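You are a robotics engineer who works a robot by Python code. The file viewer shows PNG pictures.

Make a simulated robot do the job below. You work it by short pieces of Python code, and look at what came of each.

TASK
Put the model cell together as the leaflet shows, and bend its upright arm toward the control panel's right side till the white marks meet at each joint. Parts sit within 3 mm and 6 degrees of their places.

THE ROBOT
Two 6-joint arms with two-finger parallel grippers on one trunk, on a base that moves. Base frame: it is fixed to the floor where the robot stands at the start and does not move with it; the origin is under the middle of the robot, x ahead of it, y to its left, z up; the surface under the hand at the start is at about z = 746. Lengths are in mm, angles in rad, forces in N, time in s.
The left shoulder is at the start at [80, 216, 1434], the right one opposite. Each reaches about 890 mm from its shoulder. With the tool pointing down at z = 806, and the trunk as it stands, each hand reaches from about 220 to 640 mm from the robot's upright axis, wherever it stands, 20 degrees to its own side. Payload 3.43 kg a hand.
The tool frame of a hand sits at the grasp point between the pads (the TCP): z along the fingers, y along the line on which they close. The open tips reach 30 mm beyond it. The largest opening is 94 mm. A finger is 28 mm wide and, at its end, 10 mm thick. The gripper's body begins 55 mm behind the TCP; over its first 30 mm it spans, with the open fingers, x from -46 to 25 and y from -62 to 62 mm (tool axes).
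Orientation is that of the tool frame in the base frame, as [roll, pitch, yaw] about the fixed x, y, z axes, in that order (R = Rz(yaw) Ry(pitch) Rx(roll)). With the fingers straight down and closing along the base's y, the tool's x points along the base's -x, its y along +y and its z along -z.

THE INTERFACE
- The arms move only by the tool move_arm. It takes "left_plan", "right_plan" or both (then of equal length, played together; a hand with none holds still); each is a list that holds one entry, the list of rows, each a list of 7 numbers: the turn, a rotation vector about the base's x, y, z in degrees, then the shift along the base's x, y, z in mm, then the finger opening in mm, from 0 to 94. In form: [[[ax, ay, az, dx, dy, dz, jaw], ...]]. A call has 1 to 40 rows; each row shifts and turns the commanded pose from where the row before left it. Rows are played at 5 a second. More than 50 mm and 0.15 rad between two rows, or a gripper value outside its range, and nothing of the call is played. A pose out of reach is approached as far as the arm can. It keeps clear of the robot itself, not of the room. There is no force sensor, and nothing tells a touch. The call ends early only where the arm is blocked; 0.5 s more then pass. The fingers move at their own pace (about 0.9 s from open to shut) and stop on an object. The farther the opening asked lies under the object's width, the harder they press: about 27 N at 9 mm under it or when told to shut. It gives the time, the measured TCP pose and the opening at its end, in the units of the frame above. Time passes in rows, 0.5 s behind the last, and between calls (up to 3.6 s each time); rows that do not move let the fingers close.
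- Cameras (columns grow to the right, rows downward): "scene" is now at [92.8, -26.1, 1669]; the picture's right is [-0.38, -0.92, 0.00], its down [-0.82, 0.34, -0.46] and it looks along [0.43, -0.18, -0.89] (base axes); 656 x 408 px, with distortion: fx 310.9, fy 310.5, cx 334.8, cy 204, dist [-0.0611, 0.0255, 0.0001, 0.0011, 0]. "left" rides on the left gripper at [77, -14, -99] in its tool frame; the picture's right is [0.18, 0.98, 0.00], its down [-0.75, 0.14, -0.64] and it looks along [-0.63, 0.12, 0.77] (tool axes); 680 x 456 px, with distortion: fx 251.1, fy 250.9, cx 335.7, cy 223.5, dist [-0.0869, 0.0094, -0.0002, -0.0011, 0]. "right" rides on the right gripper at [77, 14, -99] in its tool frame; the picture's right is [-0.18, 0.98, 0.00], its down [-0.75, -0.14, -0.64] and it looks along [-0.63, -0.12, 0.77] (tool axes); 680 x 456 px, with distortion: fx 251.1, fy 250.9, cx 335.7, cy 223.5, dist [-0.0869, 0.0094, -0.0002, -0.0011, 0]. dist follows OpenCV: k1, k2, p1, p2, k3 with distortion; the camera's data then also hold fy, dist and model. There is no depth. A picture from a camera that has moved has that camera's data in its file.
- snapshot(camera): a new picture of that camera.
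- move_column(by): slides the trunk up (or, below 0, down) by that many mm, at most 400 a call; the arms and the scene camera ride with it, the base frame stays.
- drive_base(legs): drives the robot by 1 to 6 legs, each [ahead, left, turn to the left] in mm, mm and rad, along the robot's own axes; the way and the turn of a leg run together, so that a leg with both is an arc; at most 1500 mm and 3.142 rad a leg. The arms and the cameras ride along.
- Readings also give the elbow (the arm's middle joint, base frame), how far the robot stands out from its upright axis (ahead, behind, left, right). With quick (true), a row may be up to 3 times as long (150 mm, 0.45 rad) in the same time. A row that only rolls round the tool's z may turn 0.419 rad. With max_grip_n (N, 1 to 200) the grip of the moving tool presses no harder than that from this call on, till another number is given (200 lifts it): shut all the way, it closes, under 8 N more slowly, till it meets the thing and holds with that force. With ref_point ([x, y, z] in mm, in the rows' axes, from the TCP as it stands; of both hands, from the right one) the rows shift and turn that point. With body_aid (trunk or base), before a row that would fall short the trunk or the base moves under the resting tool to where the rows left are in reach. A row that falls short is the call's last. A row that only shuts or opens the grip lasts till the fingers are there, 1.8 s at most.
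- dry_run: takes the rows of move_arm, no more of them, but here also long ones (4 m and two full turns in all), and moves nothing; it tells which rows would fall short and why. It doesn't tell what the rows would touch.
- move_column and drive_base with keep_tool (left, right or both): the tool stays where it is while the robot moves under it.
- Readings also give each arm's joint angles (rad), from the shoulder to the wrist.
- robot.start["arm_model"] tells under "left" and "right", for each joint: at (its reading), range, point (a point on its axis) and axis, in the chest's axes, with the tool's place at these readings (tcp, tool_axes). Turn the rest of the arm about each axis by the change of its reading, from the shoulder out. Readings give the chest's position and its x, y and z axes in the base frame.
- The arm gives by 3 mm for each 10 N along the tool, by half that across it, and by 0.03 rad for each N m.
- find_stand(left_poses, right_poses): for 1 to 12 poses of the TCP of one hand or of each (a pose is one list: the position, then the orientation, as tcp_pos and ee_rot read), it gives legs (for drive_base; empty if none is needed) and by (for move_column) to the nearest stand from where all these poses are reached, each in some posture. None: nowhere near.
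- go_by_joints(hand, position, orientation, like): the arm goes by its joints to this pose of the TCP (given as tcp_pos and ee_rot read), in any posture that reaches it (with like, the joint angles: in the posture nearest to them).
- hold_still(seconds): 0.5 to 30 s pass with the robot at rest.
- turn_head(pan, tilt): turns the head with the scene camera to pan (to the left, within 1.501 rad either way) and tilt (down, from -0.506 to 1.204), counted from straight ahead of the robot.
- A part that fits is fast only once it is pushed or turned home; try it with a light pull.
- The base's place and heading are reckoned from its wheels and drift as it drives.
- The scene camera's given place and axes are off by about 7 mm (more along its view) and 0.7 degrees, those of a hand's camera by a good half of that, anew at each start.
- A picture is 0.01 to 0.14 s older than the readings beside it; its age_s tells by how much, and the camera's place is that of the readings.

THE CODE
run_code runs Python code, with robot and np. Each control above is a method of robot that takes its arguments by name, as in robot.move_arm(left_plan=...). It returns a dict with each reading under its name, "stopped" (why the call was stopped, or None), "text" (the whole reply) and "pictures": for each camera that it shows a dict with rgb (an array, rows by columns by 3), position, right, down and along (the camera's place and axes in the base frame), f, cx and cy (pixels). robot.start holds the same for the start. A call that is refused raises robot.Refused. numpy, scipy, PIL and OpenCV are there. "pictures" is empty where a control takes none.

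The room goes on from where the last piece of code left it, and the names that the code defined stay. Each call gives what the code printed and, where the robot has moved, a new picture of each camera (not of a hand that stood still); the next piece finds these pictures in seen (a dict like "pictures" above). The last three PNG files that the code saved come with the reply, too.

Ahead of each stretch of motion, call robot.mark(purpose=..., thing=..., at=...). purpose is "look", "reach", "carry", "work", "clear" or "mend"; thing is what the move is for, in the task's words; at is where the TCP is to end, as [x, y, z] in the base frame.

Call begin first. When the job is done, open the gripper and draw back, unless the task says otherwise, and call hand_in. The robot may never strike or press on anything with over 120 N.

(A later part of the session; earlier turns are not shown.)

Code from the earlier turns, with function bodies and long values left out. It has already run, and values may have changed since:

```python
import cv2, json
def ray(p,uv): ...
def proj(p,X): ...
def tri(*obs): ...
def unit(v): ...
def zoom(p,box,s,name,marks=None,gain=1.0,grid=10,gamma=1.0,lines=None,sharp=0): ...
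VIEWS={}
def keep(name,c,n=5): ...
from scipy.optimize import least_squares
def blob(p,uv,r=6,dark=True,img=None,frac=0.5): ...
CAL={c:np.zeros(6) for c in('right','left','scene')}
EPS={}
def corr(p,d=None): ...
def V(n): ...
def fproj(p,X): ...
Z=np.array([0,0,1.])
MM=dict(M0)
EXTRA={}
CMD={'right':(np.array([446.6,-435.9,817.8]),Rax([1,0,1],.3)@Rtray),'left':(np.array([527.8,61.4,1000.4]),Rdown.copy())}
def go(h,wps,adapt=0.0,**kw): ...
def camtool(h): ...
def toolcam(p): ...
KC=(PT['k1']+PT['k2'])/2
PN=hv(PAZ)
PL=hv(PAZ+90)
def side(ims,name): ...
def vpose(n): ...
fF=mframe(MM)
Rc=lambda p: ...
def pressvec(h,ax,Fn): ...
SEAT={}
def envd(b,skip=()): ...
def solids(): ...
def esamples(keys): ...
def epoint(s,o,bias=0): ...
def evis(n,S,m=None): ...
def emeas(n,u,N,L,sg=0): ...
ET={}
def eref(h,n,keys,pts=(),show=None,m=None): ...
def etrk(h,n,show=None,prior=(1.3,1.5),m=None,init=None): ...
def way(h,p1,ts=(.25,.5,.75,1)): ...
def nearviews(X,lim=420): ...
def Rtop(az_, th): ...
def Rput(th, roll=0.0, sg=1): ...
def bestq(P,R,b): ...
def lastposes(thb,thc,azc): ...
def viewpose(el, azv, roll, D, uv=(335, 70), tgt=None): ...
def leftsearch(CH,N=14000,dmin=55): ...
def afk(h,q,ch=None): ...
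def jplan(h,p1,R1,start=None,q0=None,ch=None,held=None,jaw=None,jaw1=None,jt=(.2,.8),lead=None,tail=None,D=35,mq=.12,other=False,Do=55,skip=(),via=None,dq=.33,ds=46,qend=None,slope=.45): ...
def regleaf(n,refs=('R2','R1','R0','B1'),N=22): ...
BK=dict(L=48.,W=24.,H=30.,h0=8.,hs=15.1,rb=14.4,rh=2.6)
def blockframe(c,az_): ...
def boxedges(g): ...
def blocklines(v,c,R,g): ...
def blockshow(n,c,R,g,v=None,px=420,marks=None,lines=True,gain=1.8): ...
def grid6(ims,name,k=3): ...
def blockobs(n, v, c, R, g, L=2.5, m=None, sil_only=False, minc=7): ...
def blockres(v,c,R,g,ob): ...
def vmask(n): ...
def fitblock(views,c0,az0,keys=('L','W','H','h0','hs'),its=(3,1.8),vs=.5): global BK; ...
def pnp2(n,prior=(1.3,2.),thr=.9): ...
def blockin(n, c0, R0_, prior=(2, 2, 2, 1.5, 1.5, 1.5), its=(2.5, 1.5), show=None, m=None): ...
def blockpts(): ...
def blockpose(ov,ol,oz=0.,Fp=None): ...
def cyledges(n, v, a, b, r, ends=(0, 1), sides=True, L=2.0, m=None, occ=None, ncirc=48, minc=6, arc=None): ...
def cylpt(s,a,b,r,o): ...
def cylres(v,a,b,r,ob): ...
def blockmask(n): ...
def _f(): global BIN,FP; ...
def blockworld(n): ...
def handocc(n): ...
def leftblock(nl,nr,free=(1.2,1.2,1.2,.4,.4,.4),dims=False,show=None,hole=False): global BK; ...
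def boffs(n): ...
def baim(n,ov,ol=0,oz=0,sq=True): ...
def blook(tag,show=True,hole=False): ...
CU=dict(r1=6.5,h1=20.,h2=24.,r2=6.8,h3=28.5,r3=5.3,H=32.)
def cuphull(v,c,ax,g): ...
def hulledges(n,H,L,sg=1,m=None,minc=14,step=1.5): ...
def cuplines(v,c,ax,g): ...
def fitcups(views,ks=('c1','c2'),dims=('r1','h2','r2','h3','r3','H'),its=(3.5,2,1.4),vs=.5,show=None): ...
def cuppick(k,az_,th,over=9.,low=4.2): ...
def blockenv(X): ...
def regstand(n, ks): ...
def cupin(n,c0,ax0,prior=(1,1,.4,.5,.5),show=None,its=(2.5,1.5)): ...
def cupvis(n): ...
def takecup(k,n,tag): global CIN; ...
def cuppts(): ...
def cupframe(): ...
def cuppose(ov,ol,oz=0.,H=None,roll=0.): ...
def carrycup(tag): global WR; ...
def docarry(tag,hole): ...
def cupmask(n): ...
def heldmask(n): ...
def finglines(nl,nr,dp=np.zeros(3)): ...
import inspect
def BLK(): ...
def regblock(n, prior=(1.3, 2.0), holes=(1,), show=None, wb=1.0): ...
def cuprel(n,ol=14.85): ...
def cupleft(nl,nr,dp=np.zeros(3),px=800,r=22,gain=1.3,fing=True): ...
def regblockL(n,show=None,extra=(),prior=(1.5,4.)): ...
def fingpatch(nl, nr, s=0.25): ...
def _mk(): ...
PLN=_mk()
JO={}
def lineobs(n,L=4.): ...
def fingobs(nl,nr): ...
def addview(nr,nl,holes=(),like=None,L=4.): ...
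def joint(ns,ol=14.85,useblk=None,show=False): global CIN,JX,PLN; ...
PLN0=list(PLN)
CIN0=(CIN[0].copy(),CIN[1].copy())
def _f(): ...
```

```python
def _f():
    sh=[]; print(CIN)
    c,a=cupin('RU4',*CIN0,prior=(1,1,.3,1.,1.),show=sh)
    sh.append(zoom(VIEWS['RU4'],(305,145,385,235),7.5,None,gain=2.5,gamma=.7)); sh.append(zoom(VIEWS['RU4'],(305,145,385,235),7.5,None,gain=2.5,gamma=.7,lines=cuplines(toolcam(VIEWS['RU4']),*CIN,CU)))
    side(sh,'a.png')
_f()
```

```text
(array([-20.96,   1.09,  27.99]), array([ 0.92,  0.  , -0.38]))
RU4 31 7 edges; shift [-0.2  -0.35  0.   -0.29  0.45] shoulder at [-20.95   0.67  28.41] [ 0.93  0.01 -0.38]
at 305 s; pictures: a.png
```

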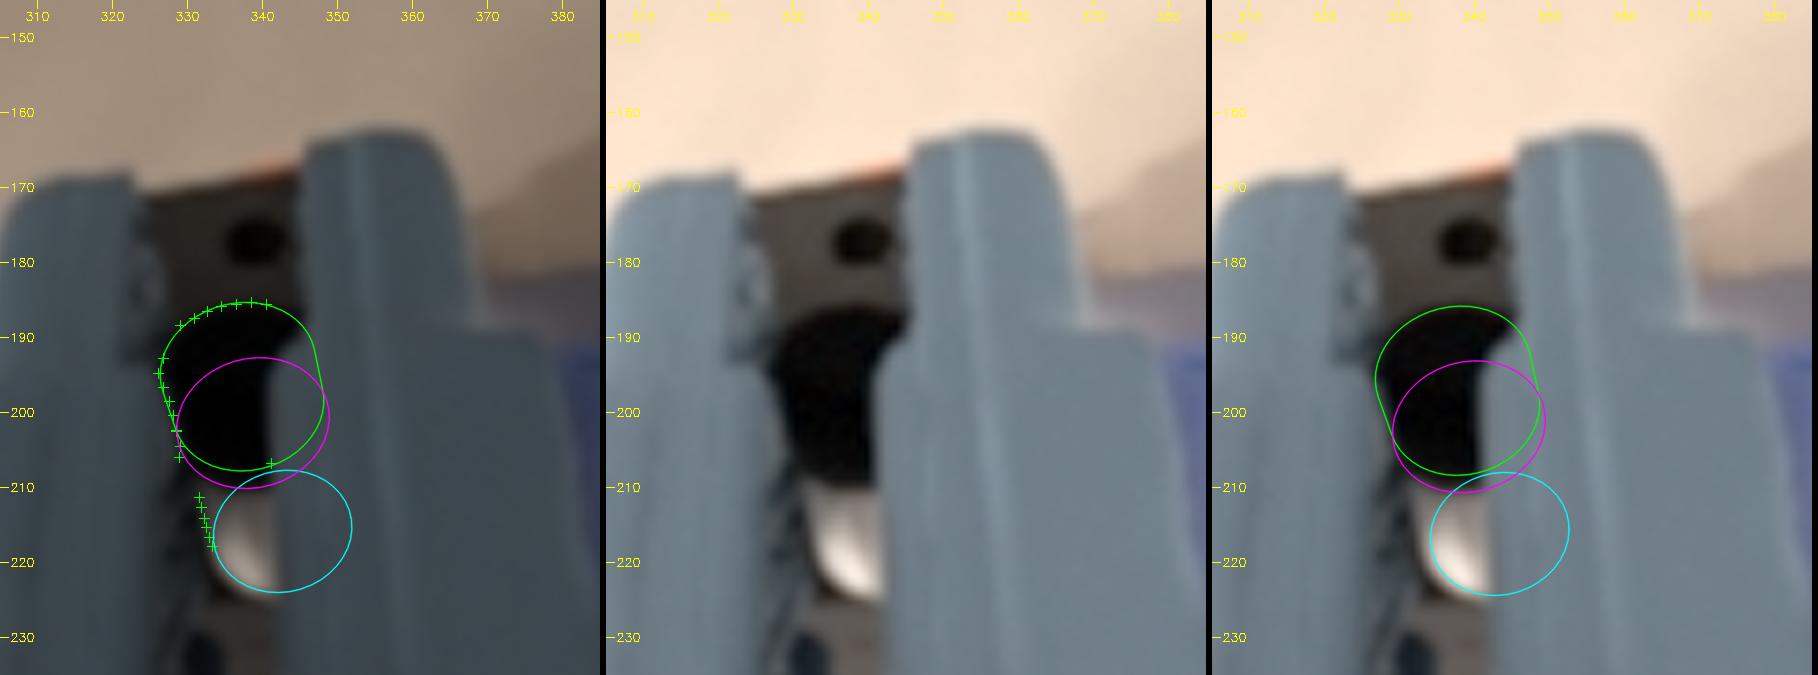

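```python
def _f():
    global CIN0,CIN
    CIN0=(np.array([-20.97,.82,28.15]),CIN0[1]); joint(['RU3','RU4'])
    d3,l=fF['d3'],fF['l']; pc,Rc_=CMD['right']; r,_=cuprel('RU4')
    tg=pc-l*r[1]-Z*(r[2]-.1)+d3*(8.9-r[0])
    go('right',[(pc+(tg-pc)*f,None,0,50) for f in(.27,.58,.82,.95,1)])
    keep('RU5','right',10); keep('LU5','left',10)
    addview('RU5','LU5',(),like=('RU4',),L=7); JO['RU5']['blk']=([],[]); joint(['RU3','RU4','RU5']); addview('RU5','LU5',(),L=2.5); JO['RU5']['blk']=([],[]); joint(['RU3','RU4','RU5'])
    o=JO['RU5']; side([zoom(VIEWS['RU5'],(0,0,680,300),2.2,None,gain=2.,grid=0,marks=np.vstack([l[2] for l in o['lines']]))],'b.png'); side(cupleft('LU5','RU5'),'a.png')
_f()
```

```text
RU3 {'blk': (28, 0.28), 'lines': (66, 0.71), 'fing': (16, 0.18), 'cup': [1.6, 0.4], 'prior': [0.4, 0.8, 0.5, -0.6, -0.3, -0.4]}
  RU4 {'blk': (8, 0.4), 'lines': (67, 0.58), 'fing': (16, 0.12), 'prior': [-0.5, 1.1, -0.6, 0.2, 1.4, 2.5]}
 finger [-0.08  0.  ] cup (along, across, y) [ 0.25  0.25 -0.07]
  RU3 cup - hole (v,l,z), tilt [ 11.09 -65.92   2.33] [ 0.23 -0.03]
  RU4 cup - hole (v,l,z), tilt [  9.28 -37.66  -0.71] [ 0.14 -0.01]
right at [ 603.63 -252.37  921.93] err [-1.15 -3.56  2.78] rot err [-0.2   0.33  0.23] gap 11.1 q [0.056, 0.309, 0.0, 1.539, 1.546, -1.52, -2.866] t 306.2 chest z 1206.3
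LU5 284 edges, median |r| 0.05 px; 0 points [] eps [-0.76  0.06  0.6   2.31  2.18  0.48]
  RU3 {'blk': (28, 0.29), 'lines': (66, 0.71), 'fing': (16, 0.21), 'cup': [1.3, 0.4], 'prior': [0.4, 0.8, 0.3, -0.6, -0.1, -0.9]}
  RU4 {'blk': (8, 0.41), 'lines': (67, 0.58), 'fing': (16, 0.16), 'prior': [-0.5, 1.0, -0.8, -0.1, 1.7, 1.7]}
  RU5 {'lines': (41, 2.73), 'fing': (16, 0.26), 'prior': [0.1, 1.5, -0.3, 0.2, -0.1, 0.5]}
 finger [-0.01  0.31] cup (along, across, y) [ 0.28  0.21 -0.07]
  RU3 cup - hole (v,l,z), tilt [ 11.27 -66.04   2.29] [0.23 0.02]
  RU4 cup - hole (v,l,z), tilt [  9.53 -37.74  -0.77] [0.17 0.07]
  RU5 cup - hole (v,l,z), tilt [ 8.73 -0.32 -0.32] [ 0.21 -0.05]
LU5 284 edges, median |r| 0.05 px; 0 points [] eps [-0.76  0.06  0.6   2.31  2.18  0.48]
  RU3 {'blk': (28, 0.27), 'lines': (66, 0.7), 'fing': (16, 0.22), 'cup': [1.3, 0.4], 'prior': [0.4, 0.8, 0.3, -0.6, -0.2, -0.6]}
  RU4 {'blk': (8, 0.4), 'lines': (67, 0.56), 'fing': (16, 0.17), 'prior': [-0.5, 1.0, -0.9, -0.1, 1.5, 2.2]}
  RU5 {'lines': (39, 1.0), 'fing': (16, 0.3), 'prior': [0.1, 1.5, -0.3, 0.3, -0.1, 0.3]}
 finger [-0.02  0.33] cup (along, across, y) [ 0.27  0.21 -0.07]
  RU3 cup - hole (v,l,z), tilt [ 11.28 -66.05   2.3 ] [ 0.23 -0.01]
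  RU4 cup - hole (v,l,z), tilt [  9.53 -37.75  -0.74] [0.17 0.01]
  RU5 cup - hole (v,l,z), tilt [ 8.75 -0.4  -0.37] [ 0.2  -0.03]
at 306 s; pictures: scene, right, b.png, a.png
```

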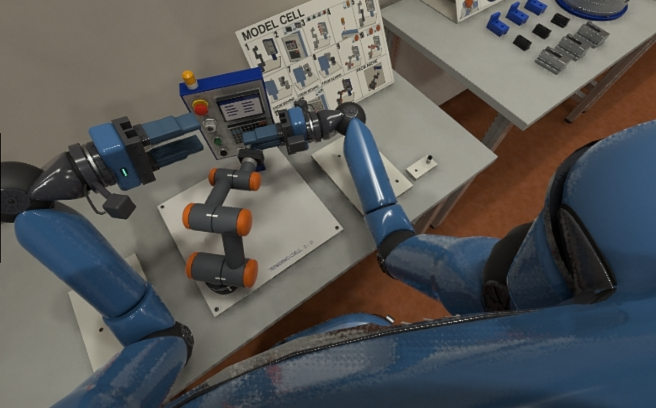

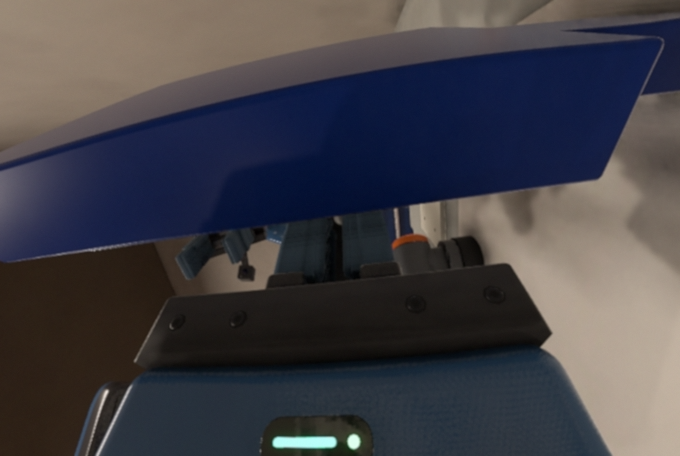

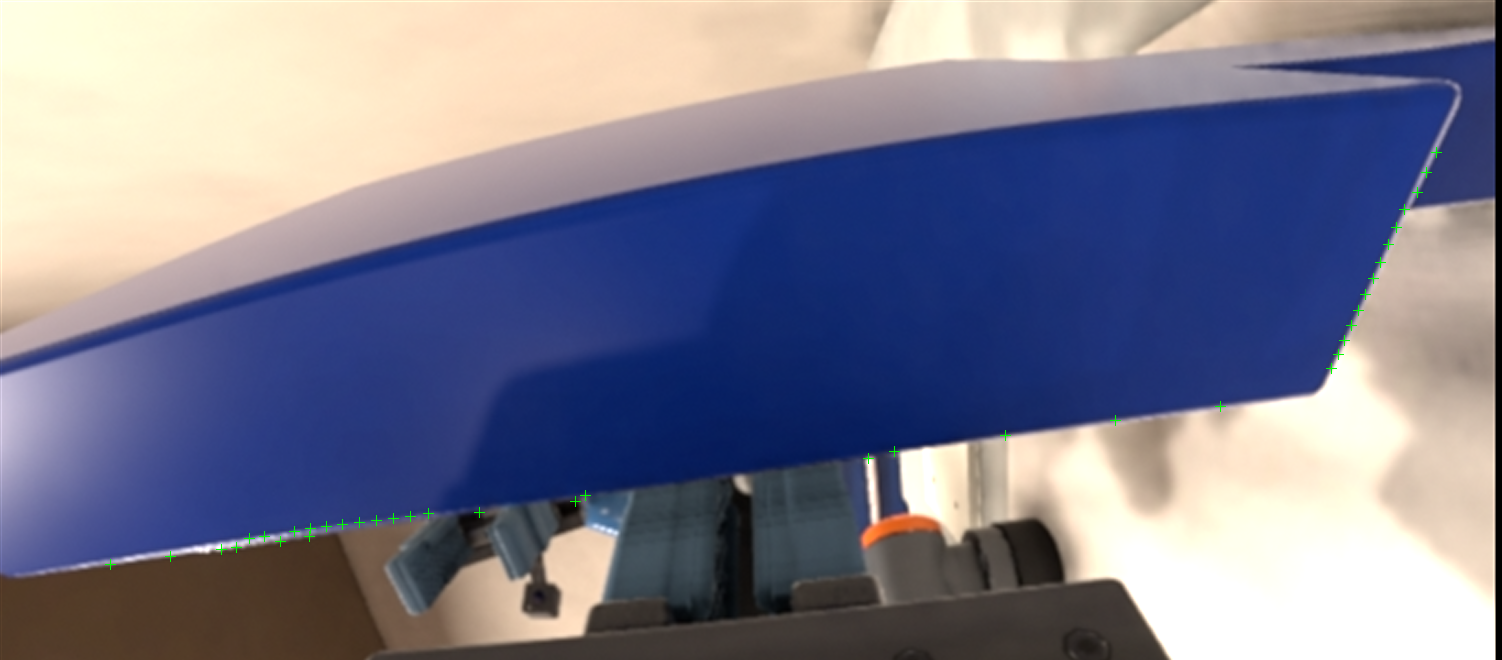

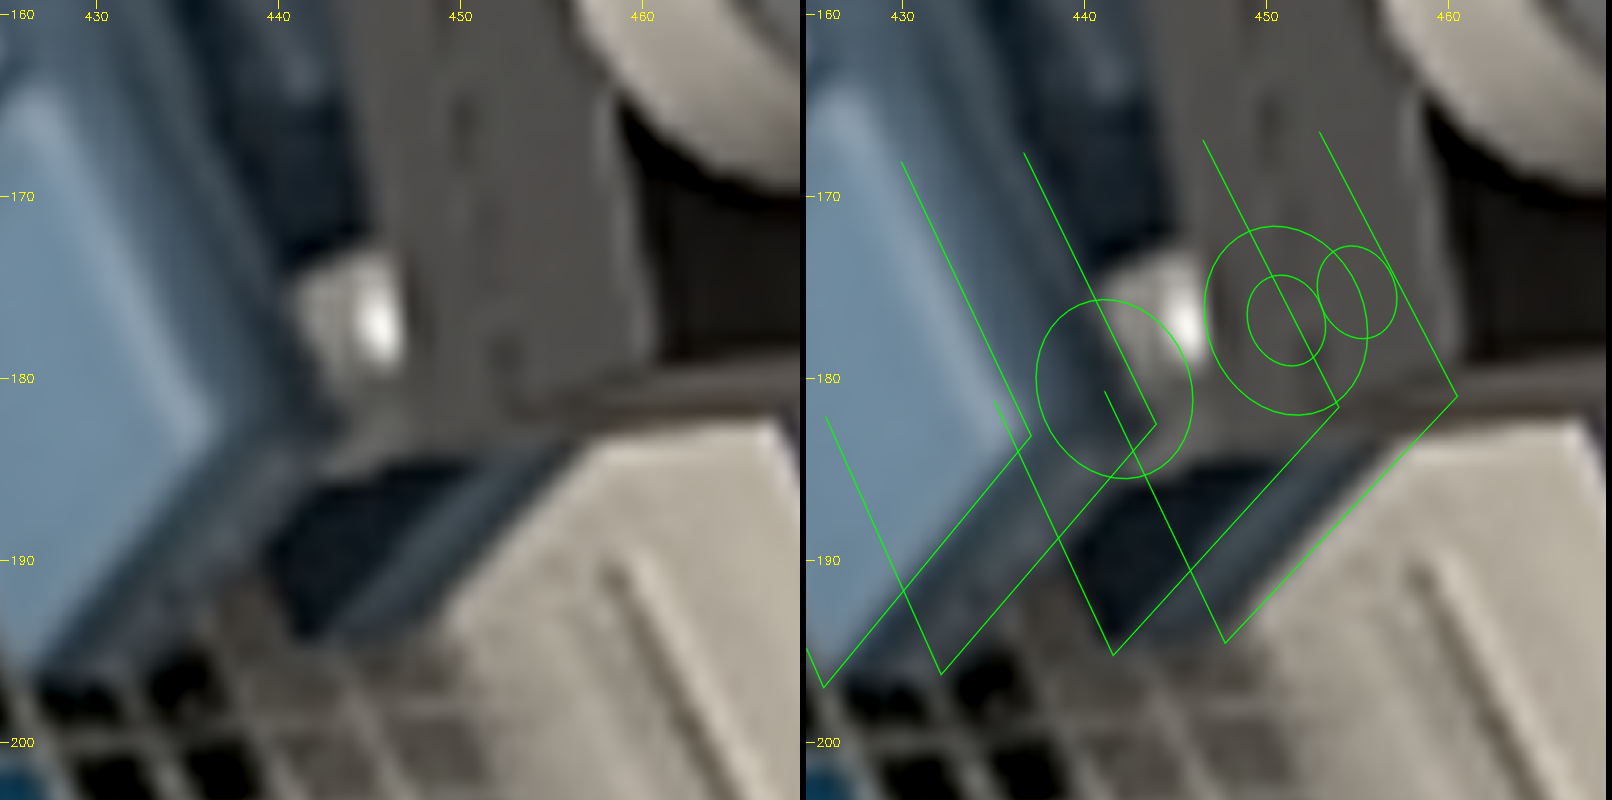

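```python
def panelfree(n):
    v=V(n); m=heldmask(n); a,b,_=PLN[0]; P=fproj(v,np.linspace(a-Z*5,b+Z*5,30)); P=P[np.argsort(P[:,0])]
    return lambda u:m(u) and u[1]>np.interp(u[0],P[:,0],P[:,1])+4
def modelobs(n,L=2.5):
    ref,S,R_,_=ET['right']; v=V(n); A=[]
    for i,u,N in evis(n,S,panelfree(n)):
        if i not in R_: continue
        X=epoint(S[i],v['position'])[0]+R_[i][0]; u=fproj(v,X[None])[0]; e=emeas(n,u,N,L,R_[i][1])
        if e is not None and e[2]>.35*R_[i][2]: A.append((X,u+N*e[0],N))
    return [np.array(a) for a in zip(*A)]
def single(nr,nl,ol=14.85,lines=(0,1,2,3),its=(4.,2.2),like=None,show=None,fx=(0.,.2)):
    # one stop against the fixed references: panel edges, model edges, finger in the left view
    if like: EPS[nr]=EPS[like].copy()*.6
    etrk('left',nl,init=EPS[ET['left'][0]],prior=(1.,2.)); vl=V(nl); M,t=camtool('right')
    for L in its:
        lo=[o for o in lineobs(nr,L) if o[0] in lines]; mo=modelobs(nr,min(L,2.5)); fo=fingobs(nl,nr)
        def res(e,vb=False):
            v=corr(VIEWS[nr],CAL['right']+e); Rt=Rc(v)@M.T; p=v['position']-Rt@t; rr={}
            if lo: rr['lines']=np.concatenate([((fproj(v,PLN[i][0]+(PLN[i][1]-PLN[i][0])*t_[:,None])-U_)*N).sum(1)/(.6*np.sqrt(len(t_))) for i,t_,U_,N in lo])
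            if mo: rr['model']=((fproj(v,mo[0])-mo[1])*mo[2]).sum(1)/.6
            if fo: P=np.array([f[1]+(np.array([fx[0],0,0]) if f[0]==0 else np.array([0,0,fx[1]])) for f in fo]); rr['fing']=((fproj(vl,P@Rt.T+p)-np.array([f[2] for f in fo]))*np.array([f[3] for f in fo])).sum(1)/.6
            rr['prior']=e/np.repeat([1.3,2.],3)
            if vb: print(' ',nr,{k:(np.round(x_,1).tolist() if len(x_)<7 else (len(x_),float(np.sqrt(np.mean(x_**2)).round(2)))) for k,x_ in rr.items()})
            return np.concatenate(list(rr.values()))
        s=least_squares(res,EPS[nr],loss='cauchy',f_scale=1.5); EPS[nr]=s.x
    res(s.x,True); print(' ',nr,'cup - hole (v,l,z), tilt',*cuprel(nr,ol))
    if show is not None: show.append(zoom(VIEWS[nr],(300,0,680,300),2.5,None,gain=2.,grid=0,marks=np.vstack([l[2] for l in lo]+([mo[1]] if mo else []))))
    return cuprel(nr,ol)[0]
def _f():
    JO['RU5']['lines']=[o for o in JO['RU5']['lines'] if o[0]<4]; joint(['RU3','RU4','RU5'])
    eref('right','RU4',['base','capsL','sA','sB'],m=panelfree('RU4')); sh=[]
    single('RU5','LU5',show=sh); single('RU5','LU5',lines=(),show=sh); side(sh,'a.png')
    e=EPS['RU3'].copy(); single('RU3','LU3',lines=()); EPS['RU3']=e
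    single('RU5','LU5')
_f()
```

```text
RU3 {'blk': (28, 0.31), 'lines': (66, 0.72), 'fing': (16, 0.2), 'cup': [1.4, 0.4], 'prior': [0.4, 0.8, 0.4, -0.6, -0.1, -1.0]}
  RU4 {'blk': (8, 0.43), 'lines': (67, 0.58), 'fing': (16, 0.13), 'prior': [-0.6, 1.0, -0.8, -0.1, 1.9, 1.2]}
  RU5 {'lines': (24, 0.73), 'fing': (16, 0.19), 'prior': [0.1, 1.3, -0.3, 0.2, -0.1, 0.5]}
 finger [-0.01  0.21] cup (along, across, y) [ 0.27  0.22 -0.07]
  RU3 cup - hole (v,l,z), tilt [ 11.22 -66.01   2.3 ] [0.22 0.02]
  RU4 cup - hole (v,l,z), tilt [  9.47 -37.72  -0.79] [0.16 0.11]
  RU5 cup - hole (v,l,z), tilt [ 8.85 -0.16 -0.42] [ 0.21 -0.05]
RU4 79 edge samples
LU5 284 edges, median |r| 0.05 px; 0 points [] eps [-0.76  0.06  0.6   2.31  2.18  0.48]
  RU5 {'lines': (23, 0.36), 'model': (49, 0.99), 'fing': (16, 0.21), 'prior': [-0.1, 1.2, -0.4, 0.1, 1.1, 0.3]}
  RU5 cup - hole (v,l,z), tilt [ 8.95 -0.14 -0.53] [0.24 0.08]
LU5 284 edges, median |r| 0.05 px; 0 points [] eps [-0.76  0.06  0.6   2.31  2.18  0.48]
  RU5 {'model': (49, 1.0), 'fing': (16, 0.13), 'prior': [0.2, 0.8, -0.8, -0.5, 0.5, 0.4]}
  RU5 cup - hole (v,l,z), tilt [ 9.52 -0.09 -0.87] [0.31 0.01]
LU3 287 edges, median |r| 0.00 px; 0 points [] eps [-0.8   0.26  0.51  2.2   2.33  0.62]
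  RU3 {'model': (76, 0.62), 'fing': (16, 0.17), 'prior': [0.6, 1.0, -0.1, 0.1, -0.0, 0.7]}
  RU3 cup - hole (v,l,z), tilt [ 11.67 -66.41   1.86] [ 0.17 -0.05]
LU5 284 edges, median |r| 0.05 px; 0 points [] eps [-0.76  0.06  0.6   2.31  2.17  0.5 ]
  RU5 {'lines': (23, 0.35), 'model': (49, 1.0), 'fing': (16, 0.21), 'prior': [-0.1, 1.2, -0.4, 0.1, 1.1, 0.3]}
  RU5 cup - hole (v,l,z), tilt [ 8.95 -0.14 -0.53] [0.24 0.08]
at 306 s; pictures: a.png
```

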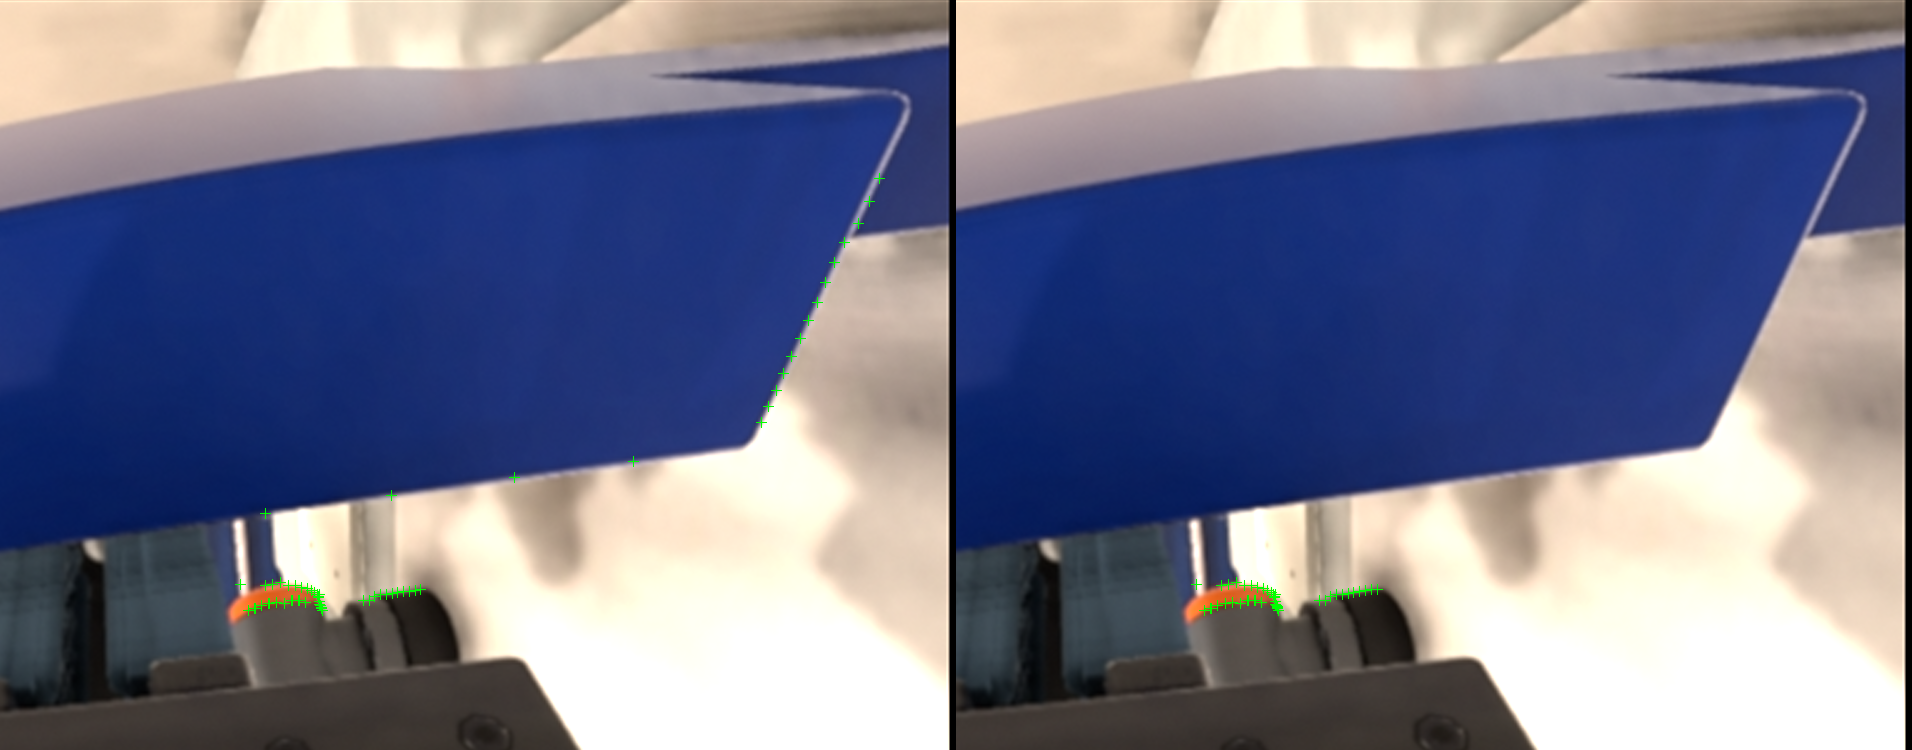

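```python
def _f():
    d3,l=fF['d3'],fF['l']; pc,Rc_=CMD['right']; r,_=cuprel('RU5')
    B=np.array([MM['bx'],MM['by'],0]); print('flange off the base axis, sideways',(FP-B)@l,'out',(FP-B)@fF['v'])
    a=pc-l*r[1]-Z*(r[2]-.1)
    go('right',[(a-d3*.8,None,0,50),(a-d3*2.2,None,0,50),(a-d3*4,None,0,50),(a-d3*6,None,0,50)])
    keep('RU6','right',10); keep('LU6','left',10); sh=[]
    single('RU6','LU6',like='RU5',show=sh); side(cupleft('LU6','RU6'),'a.png'); print('cmd-true',[(CMD['right'][0]-vpose('RU6')[0]-(pc-vpose('RU5')[0]))@x for x in(d3,l,Z)])
_f()
```

```text
flange off the base axis, sideways -45.09626654952102 out 199.1970604951185
right at [ 600.34 -247.52  923.34] err [-0.98 -3.62  3.59] rot err [-0.3   0.32  0.21] gap 11.1 q [0.049, 0.297, 0.0, 1.562, 1.543, -1.513, -2.855] t 307.2 chest z 1206.3
LU6 284 edges, median |r| 0.06 px; 0 points [] eps [-0.74  0.11  0.6   2.23  2.15  0.22]
  RU6 {'lines': (18, 0.45), 'model': (50, 0.69), 'fing': (16, 0.28), 'prior': [0.2, 0.6, -0.8, 0.6, 0.3, 0.5]}
  RU6 cup - hole (v,l,z), tilt [4.25 0.77 0.16] [0.17 0.1 ]
cmd-true [np.float64(-1.283527575331159), np.float64(-0.7383902890255354), np.float64(-0.09898889167652669)]
at 307 s; pictures: scene, right, a.png
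```

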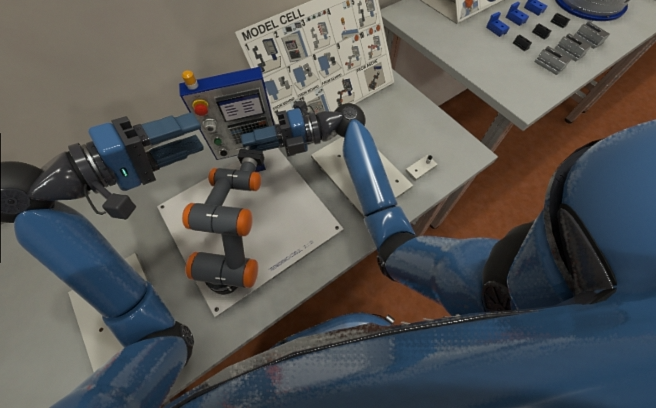

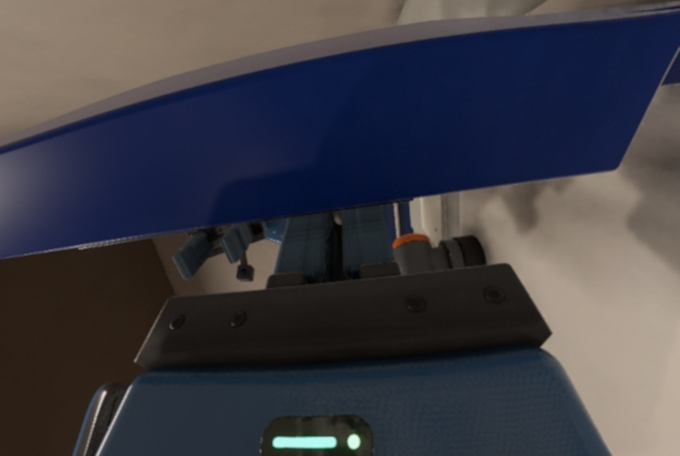

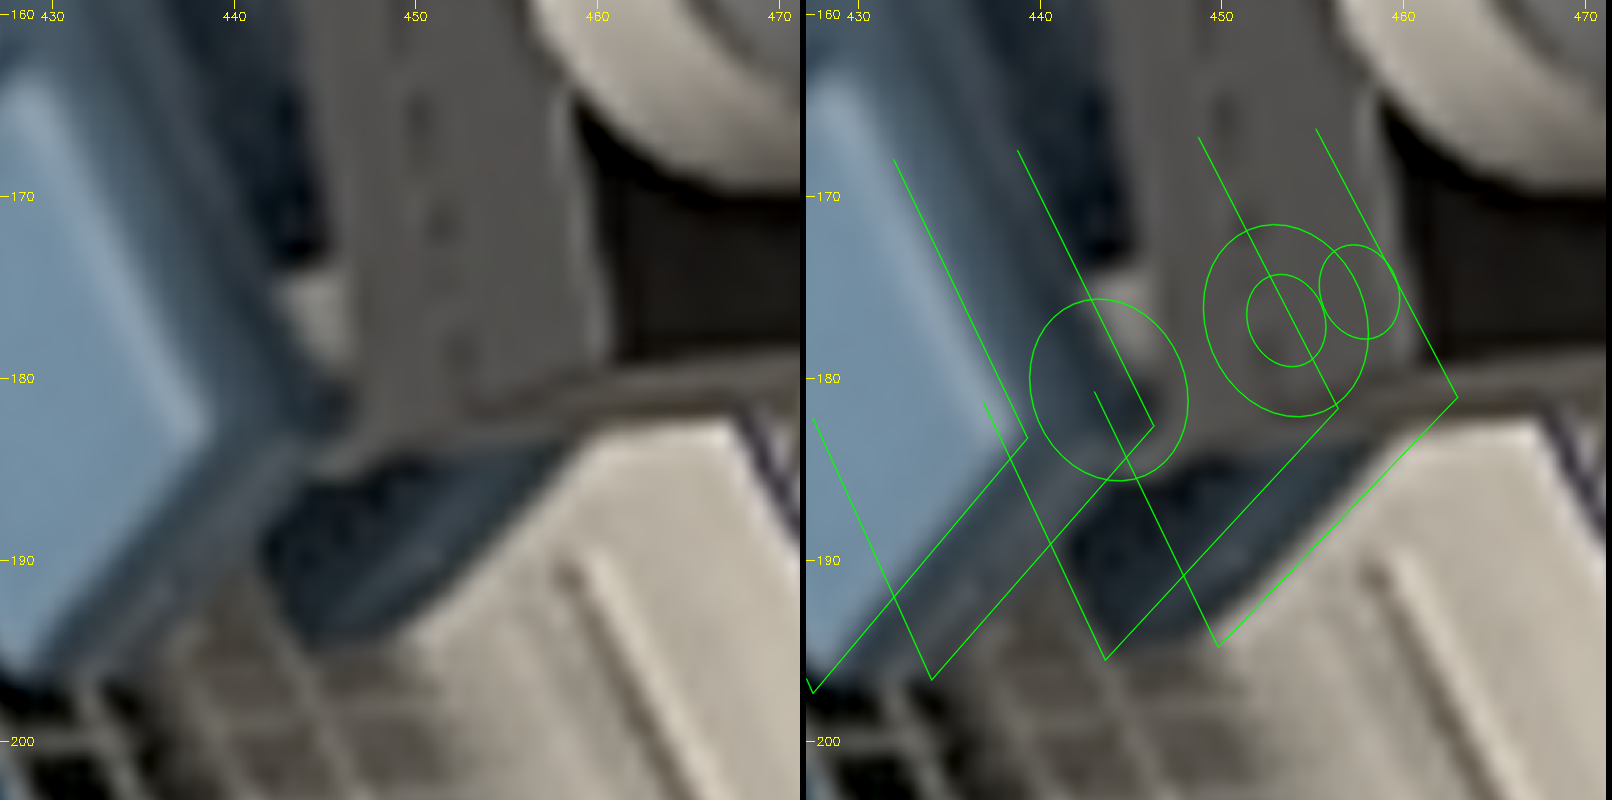

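```python
def _f():
    d3,l=fF['d3'],fF['l']; pc,Rc_=CMD['right']
    a=pc-l*.3
    go('right',[(a-d3*1.5,None,0,50),(a-d3*3,None,0,50)])
    keep('RU7','right',10); keep('LU7','left',10); sh=[]
    single('RU7','LU7',like='RU6',show=sh); side(cupleft('LU7','RU7'),'a.png'); print('cmd-true',[(CMD['right'][0]-vpose('RU7')[0]-(pc-vpose('RU6')[0]))@x for x in(d3,l,Z)])
_f()
```

```text
right at [ 599.07 -244.91  922.89] err [-0.22 -3.24  3.17] rot err [-0.28  0.29  0.2 ] gap 11.1 q [0.047, 0.288, 0.0, 1.573, 1.543, -1.51, -2.854] t 307.9 chest z 1206.3
LU7 284 edges, median |r| 0.09 px; 0 points [] eps [-0.74  0.2   0.53  1.92  2.    0.57]
  RU7 {'lines': (13, 0.27), 'model': (50, 0.65), 'fing': (16, 0.14), 'prior': [1.5, 0.7, -1.4, -0.7, -0.6, 0.6]}
  RU7 cup - hole (v,l,z), tilt [ 1.35  0.92 -0.49] [ 0.3  -0.02]
cmd-true [np.float64(-0.14275035841136827), np.float64(-0.5139261376311841), np.float64(0.7335137791575335)]
at 308 s; pictures: scene, a.png
```

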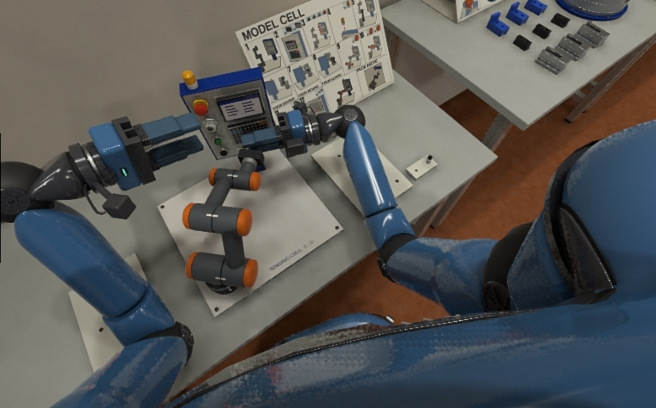

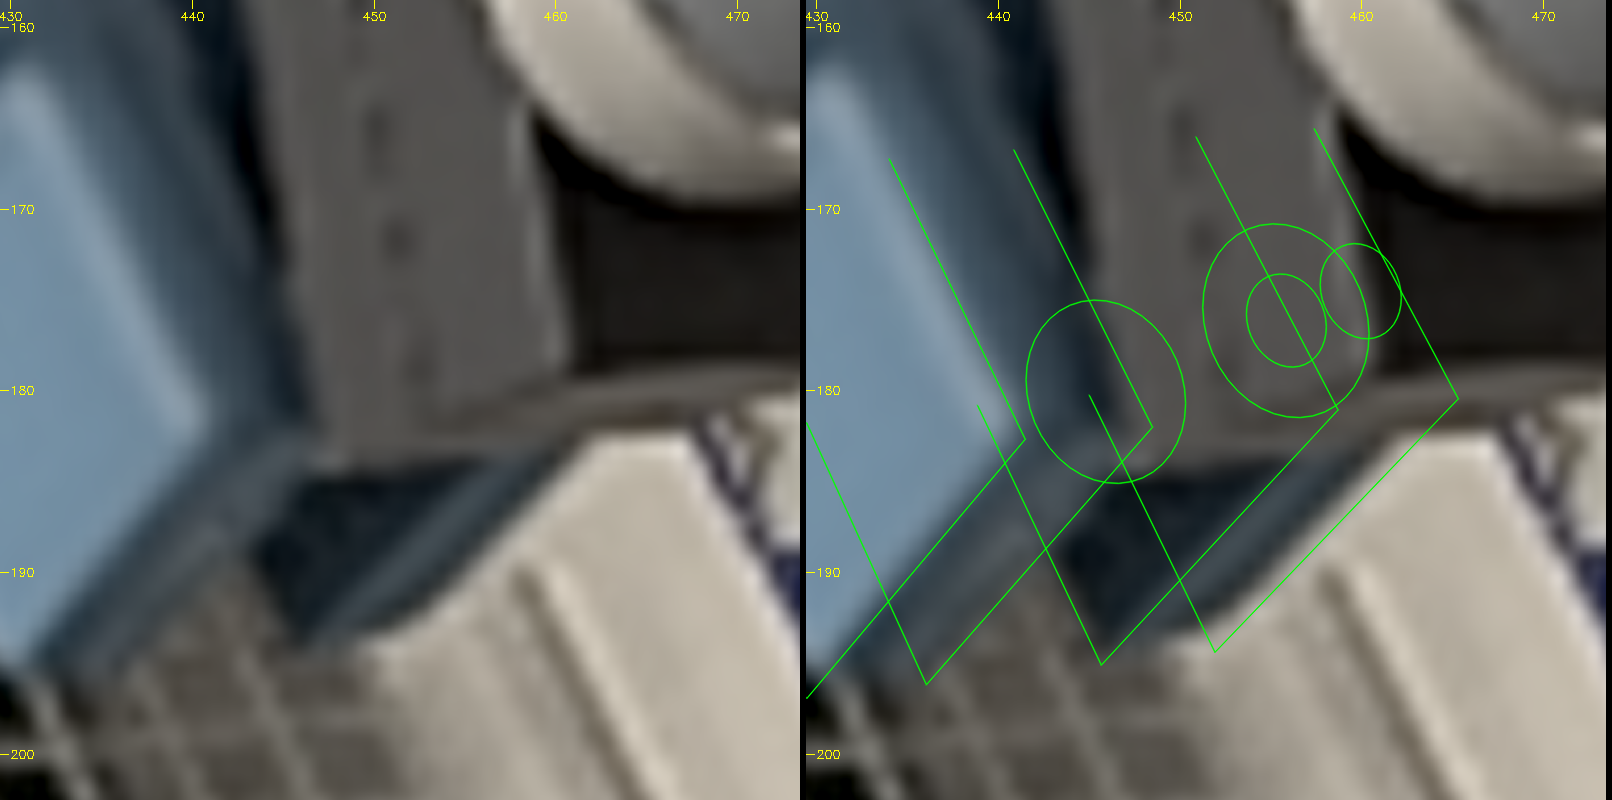

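```python
def _f():
    d3,l=fF['d3'],fF['l']; pc,Rc_=CMD['right']
    e=[emeas(n,np.array([338.5,224.]),np.array([-.25,.97]),3.5,-1) for n in('RU4','RU5','RU6','RU7')]; print(e)
    ims=[zoom(VIEWS[n],(320,200,360,250),8,None,gain=3,gamma=.7) for n in('RU4','RU5','RU6','RU7')]
    if e[3] is not None and abs(e[3][0]-e[1][0])<.8:
        SEAT['right']=pc-d3*1.3+l*.8
        robot.mark(purpose='work',thing='press the cup into the left hole of the tool block',at=[float(x) for x in cuppose(0,14.85)[0]])
        S=SEAT['right']; go('right',[(S+pressvec('right',-d3,F)+l*F*.012,None,0,50) for F in(0,12,23,31)])
        keep('RU8','right',8); keep('LU8','left',8); single('RU8','LU8',like='RU7'); side(cupleft('LU8','RU8'),'a.png')
        print(emeas('RU8',np.array([338.5,224.]),np.array([-.25,.97]),4.5,-1)); ims.append(zoom(VIEWS['RU8'],(320,200,360,250),8,None,gain=3,gamma=.7))
    side(ims,'b.png')
_f()
```

```text
[(np.float64(-0.1456793805174837), np.float32(-1.0), np.float32(53.4236)), (np.float64(-0.013026754678188866), np.float32(-1.0), np.float32(54.126404)), (np.float64(-0.00023500993323324337), np.float32(-1.0), np.float32(49.528694)), (np.float64(-0.007510987670427482), np.float32(-1.0), np.float32(49.474003))]
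right at [ 597.8  -244.41  921.23] err [ 0.2  -9.74  1.55] rot err [-0.21  0.12 -0.32] gap 11.1 q [0.042, 0.276, 0.0, 1.59, 1.539, -1.497, -2.852] t 309.0 chest z 1204.9
LU8 268 edges, median |r| 0.14 px; 0 points [] eps [0.62 0.31 1.72 0.31 1.32 3.06]
  RU8 {'lines': (16, 0.29), 'model': (49, 0.68), 'fing': (16, 0.36), 'prior': [-1.1, 1.3, -0.7, 2.3, 0.4, 0.3]}
  RU8 cup - hole (v,l,z), tilt [-0.49  0.8  -0.11] [-0.55  0.17]
(np.float64(0.022868664787892214), np.float32(-1.0), np.float32(48.662727))
at 309 s; pictures: scene, a.png, b.png
```

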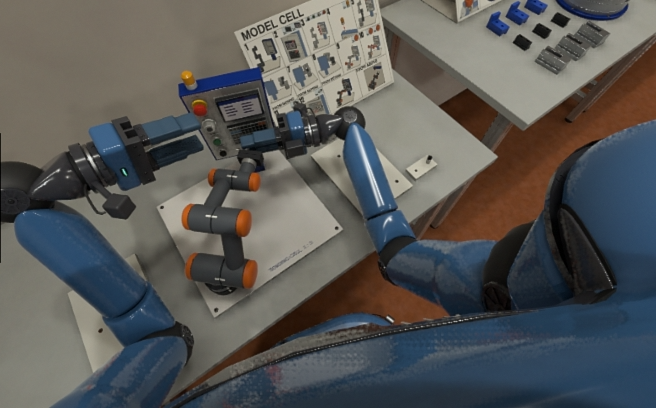

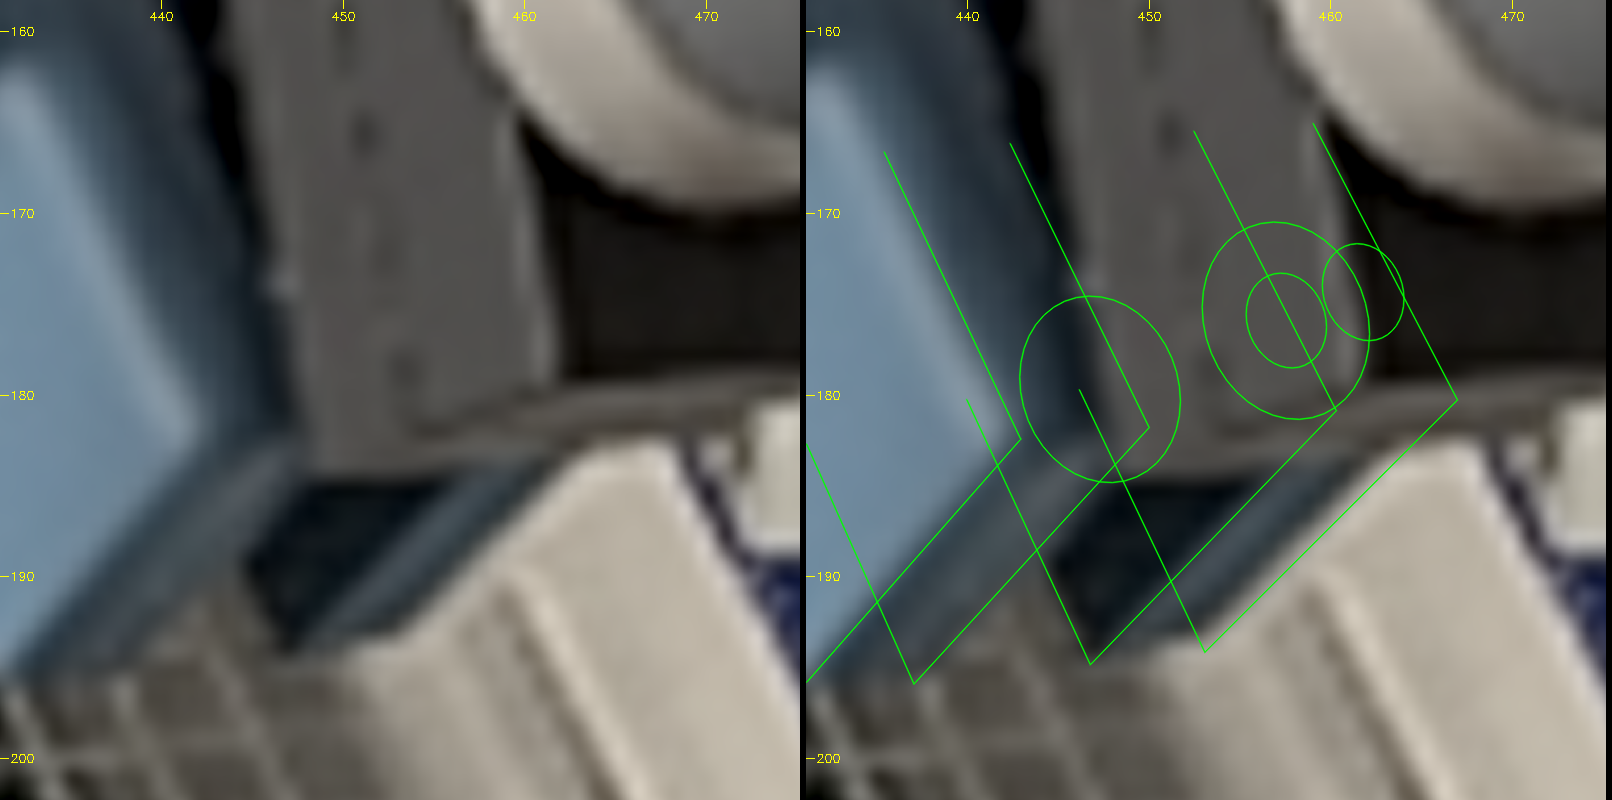

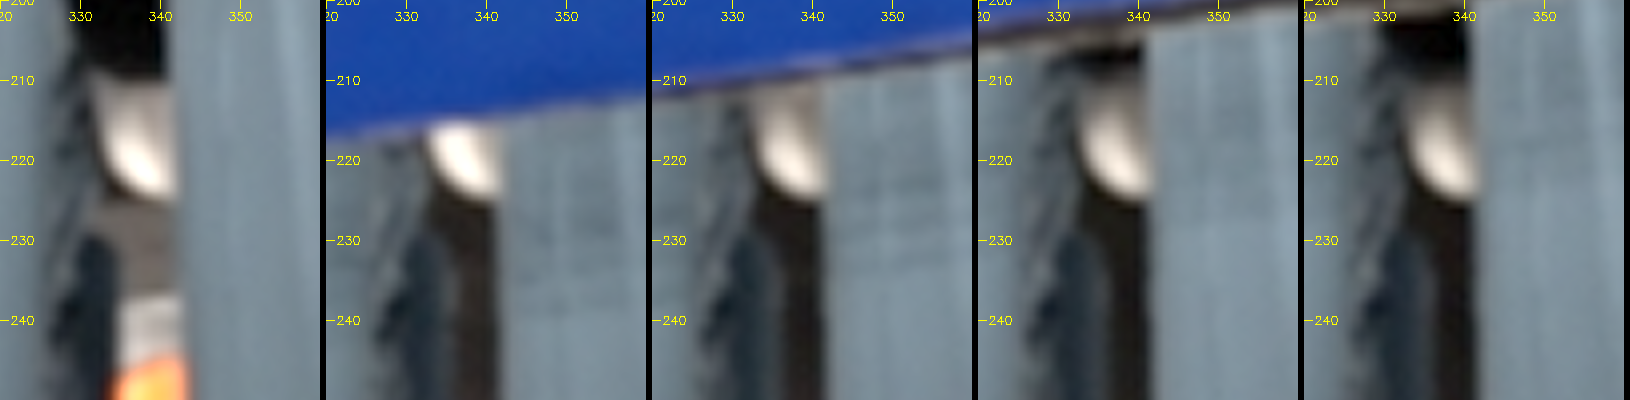

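```python
def _f():
    d3,l=fF['d3'],fF['l']; S=SEAT['right']
    robot.mark(purpose='clear',thing='cup in the left hole of the tool block',at=[float(x) for x in cuppose(3,-40)[0]])
    go('right',[(S+pressvec('right',-d3,19),None,0,50),(S+pressvec('right',-d3,8),None,0,50),(S+pressvec('right',-d3,5),None,26,50)])
    keep('RU9','right',8); keep('LU9','left',8)
    side([zoom(VIEWS['RU9'],(290,160,400,270),6.5,None,gain=2.8,gamma=.7),zoom(VIEWS['LU9'],(410,120,500,210),8,None,gain=1.3,gamma=.8,sharp=.5)],'a.png')
_f()
```

```text
right at [ 597.07 -243.18  922.34] err [-1.79 -3.88  2.63] rot err [-0.28  0.24  0.35] gap 26.0 q [0.044, 0.283, 0.0, 1.58, 1.543, -1.51, -2.854] t 310.2 chest z 1205.2
at 310 s; pictures: scene, right, a.png
```

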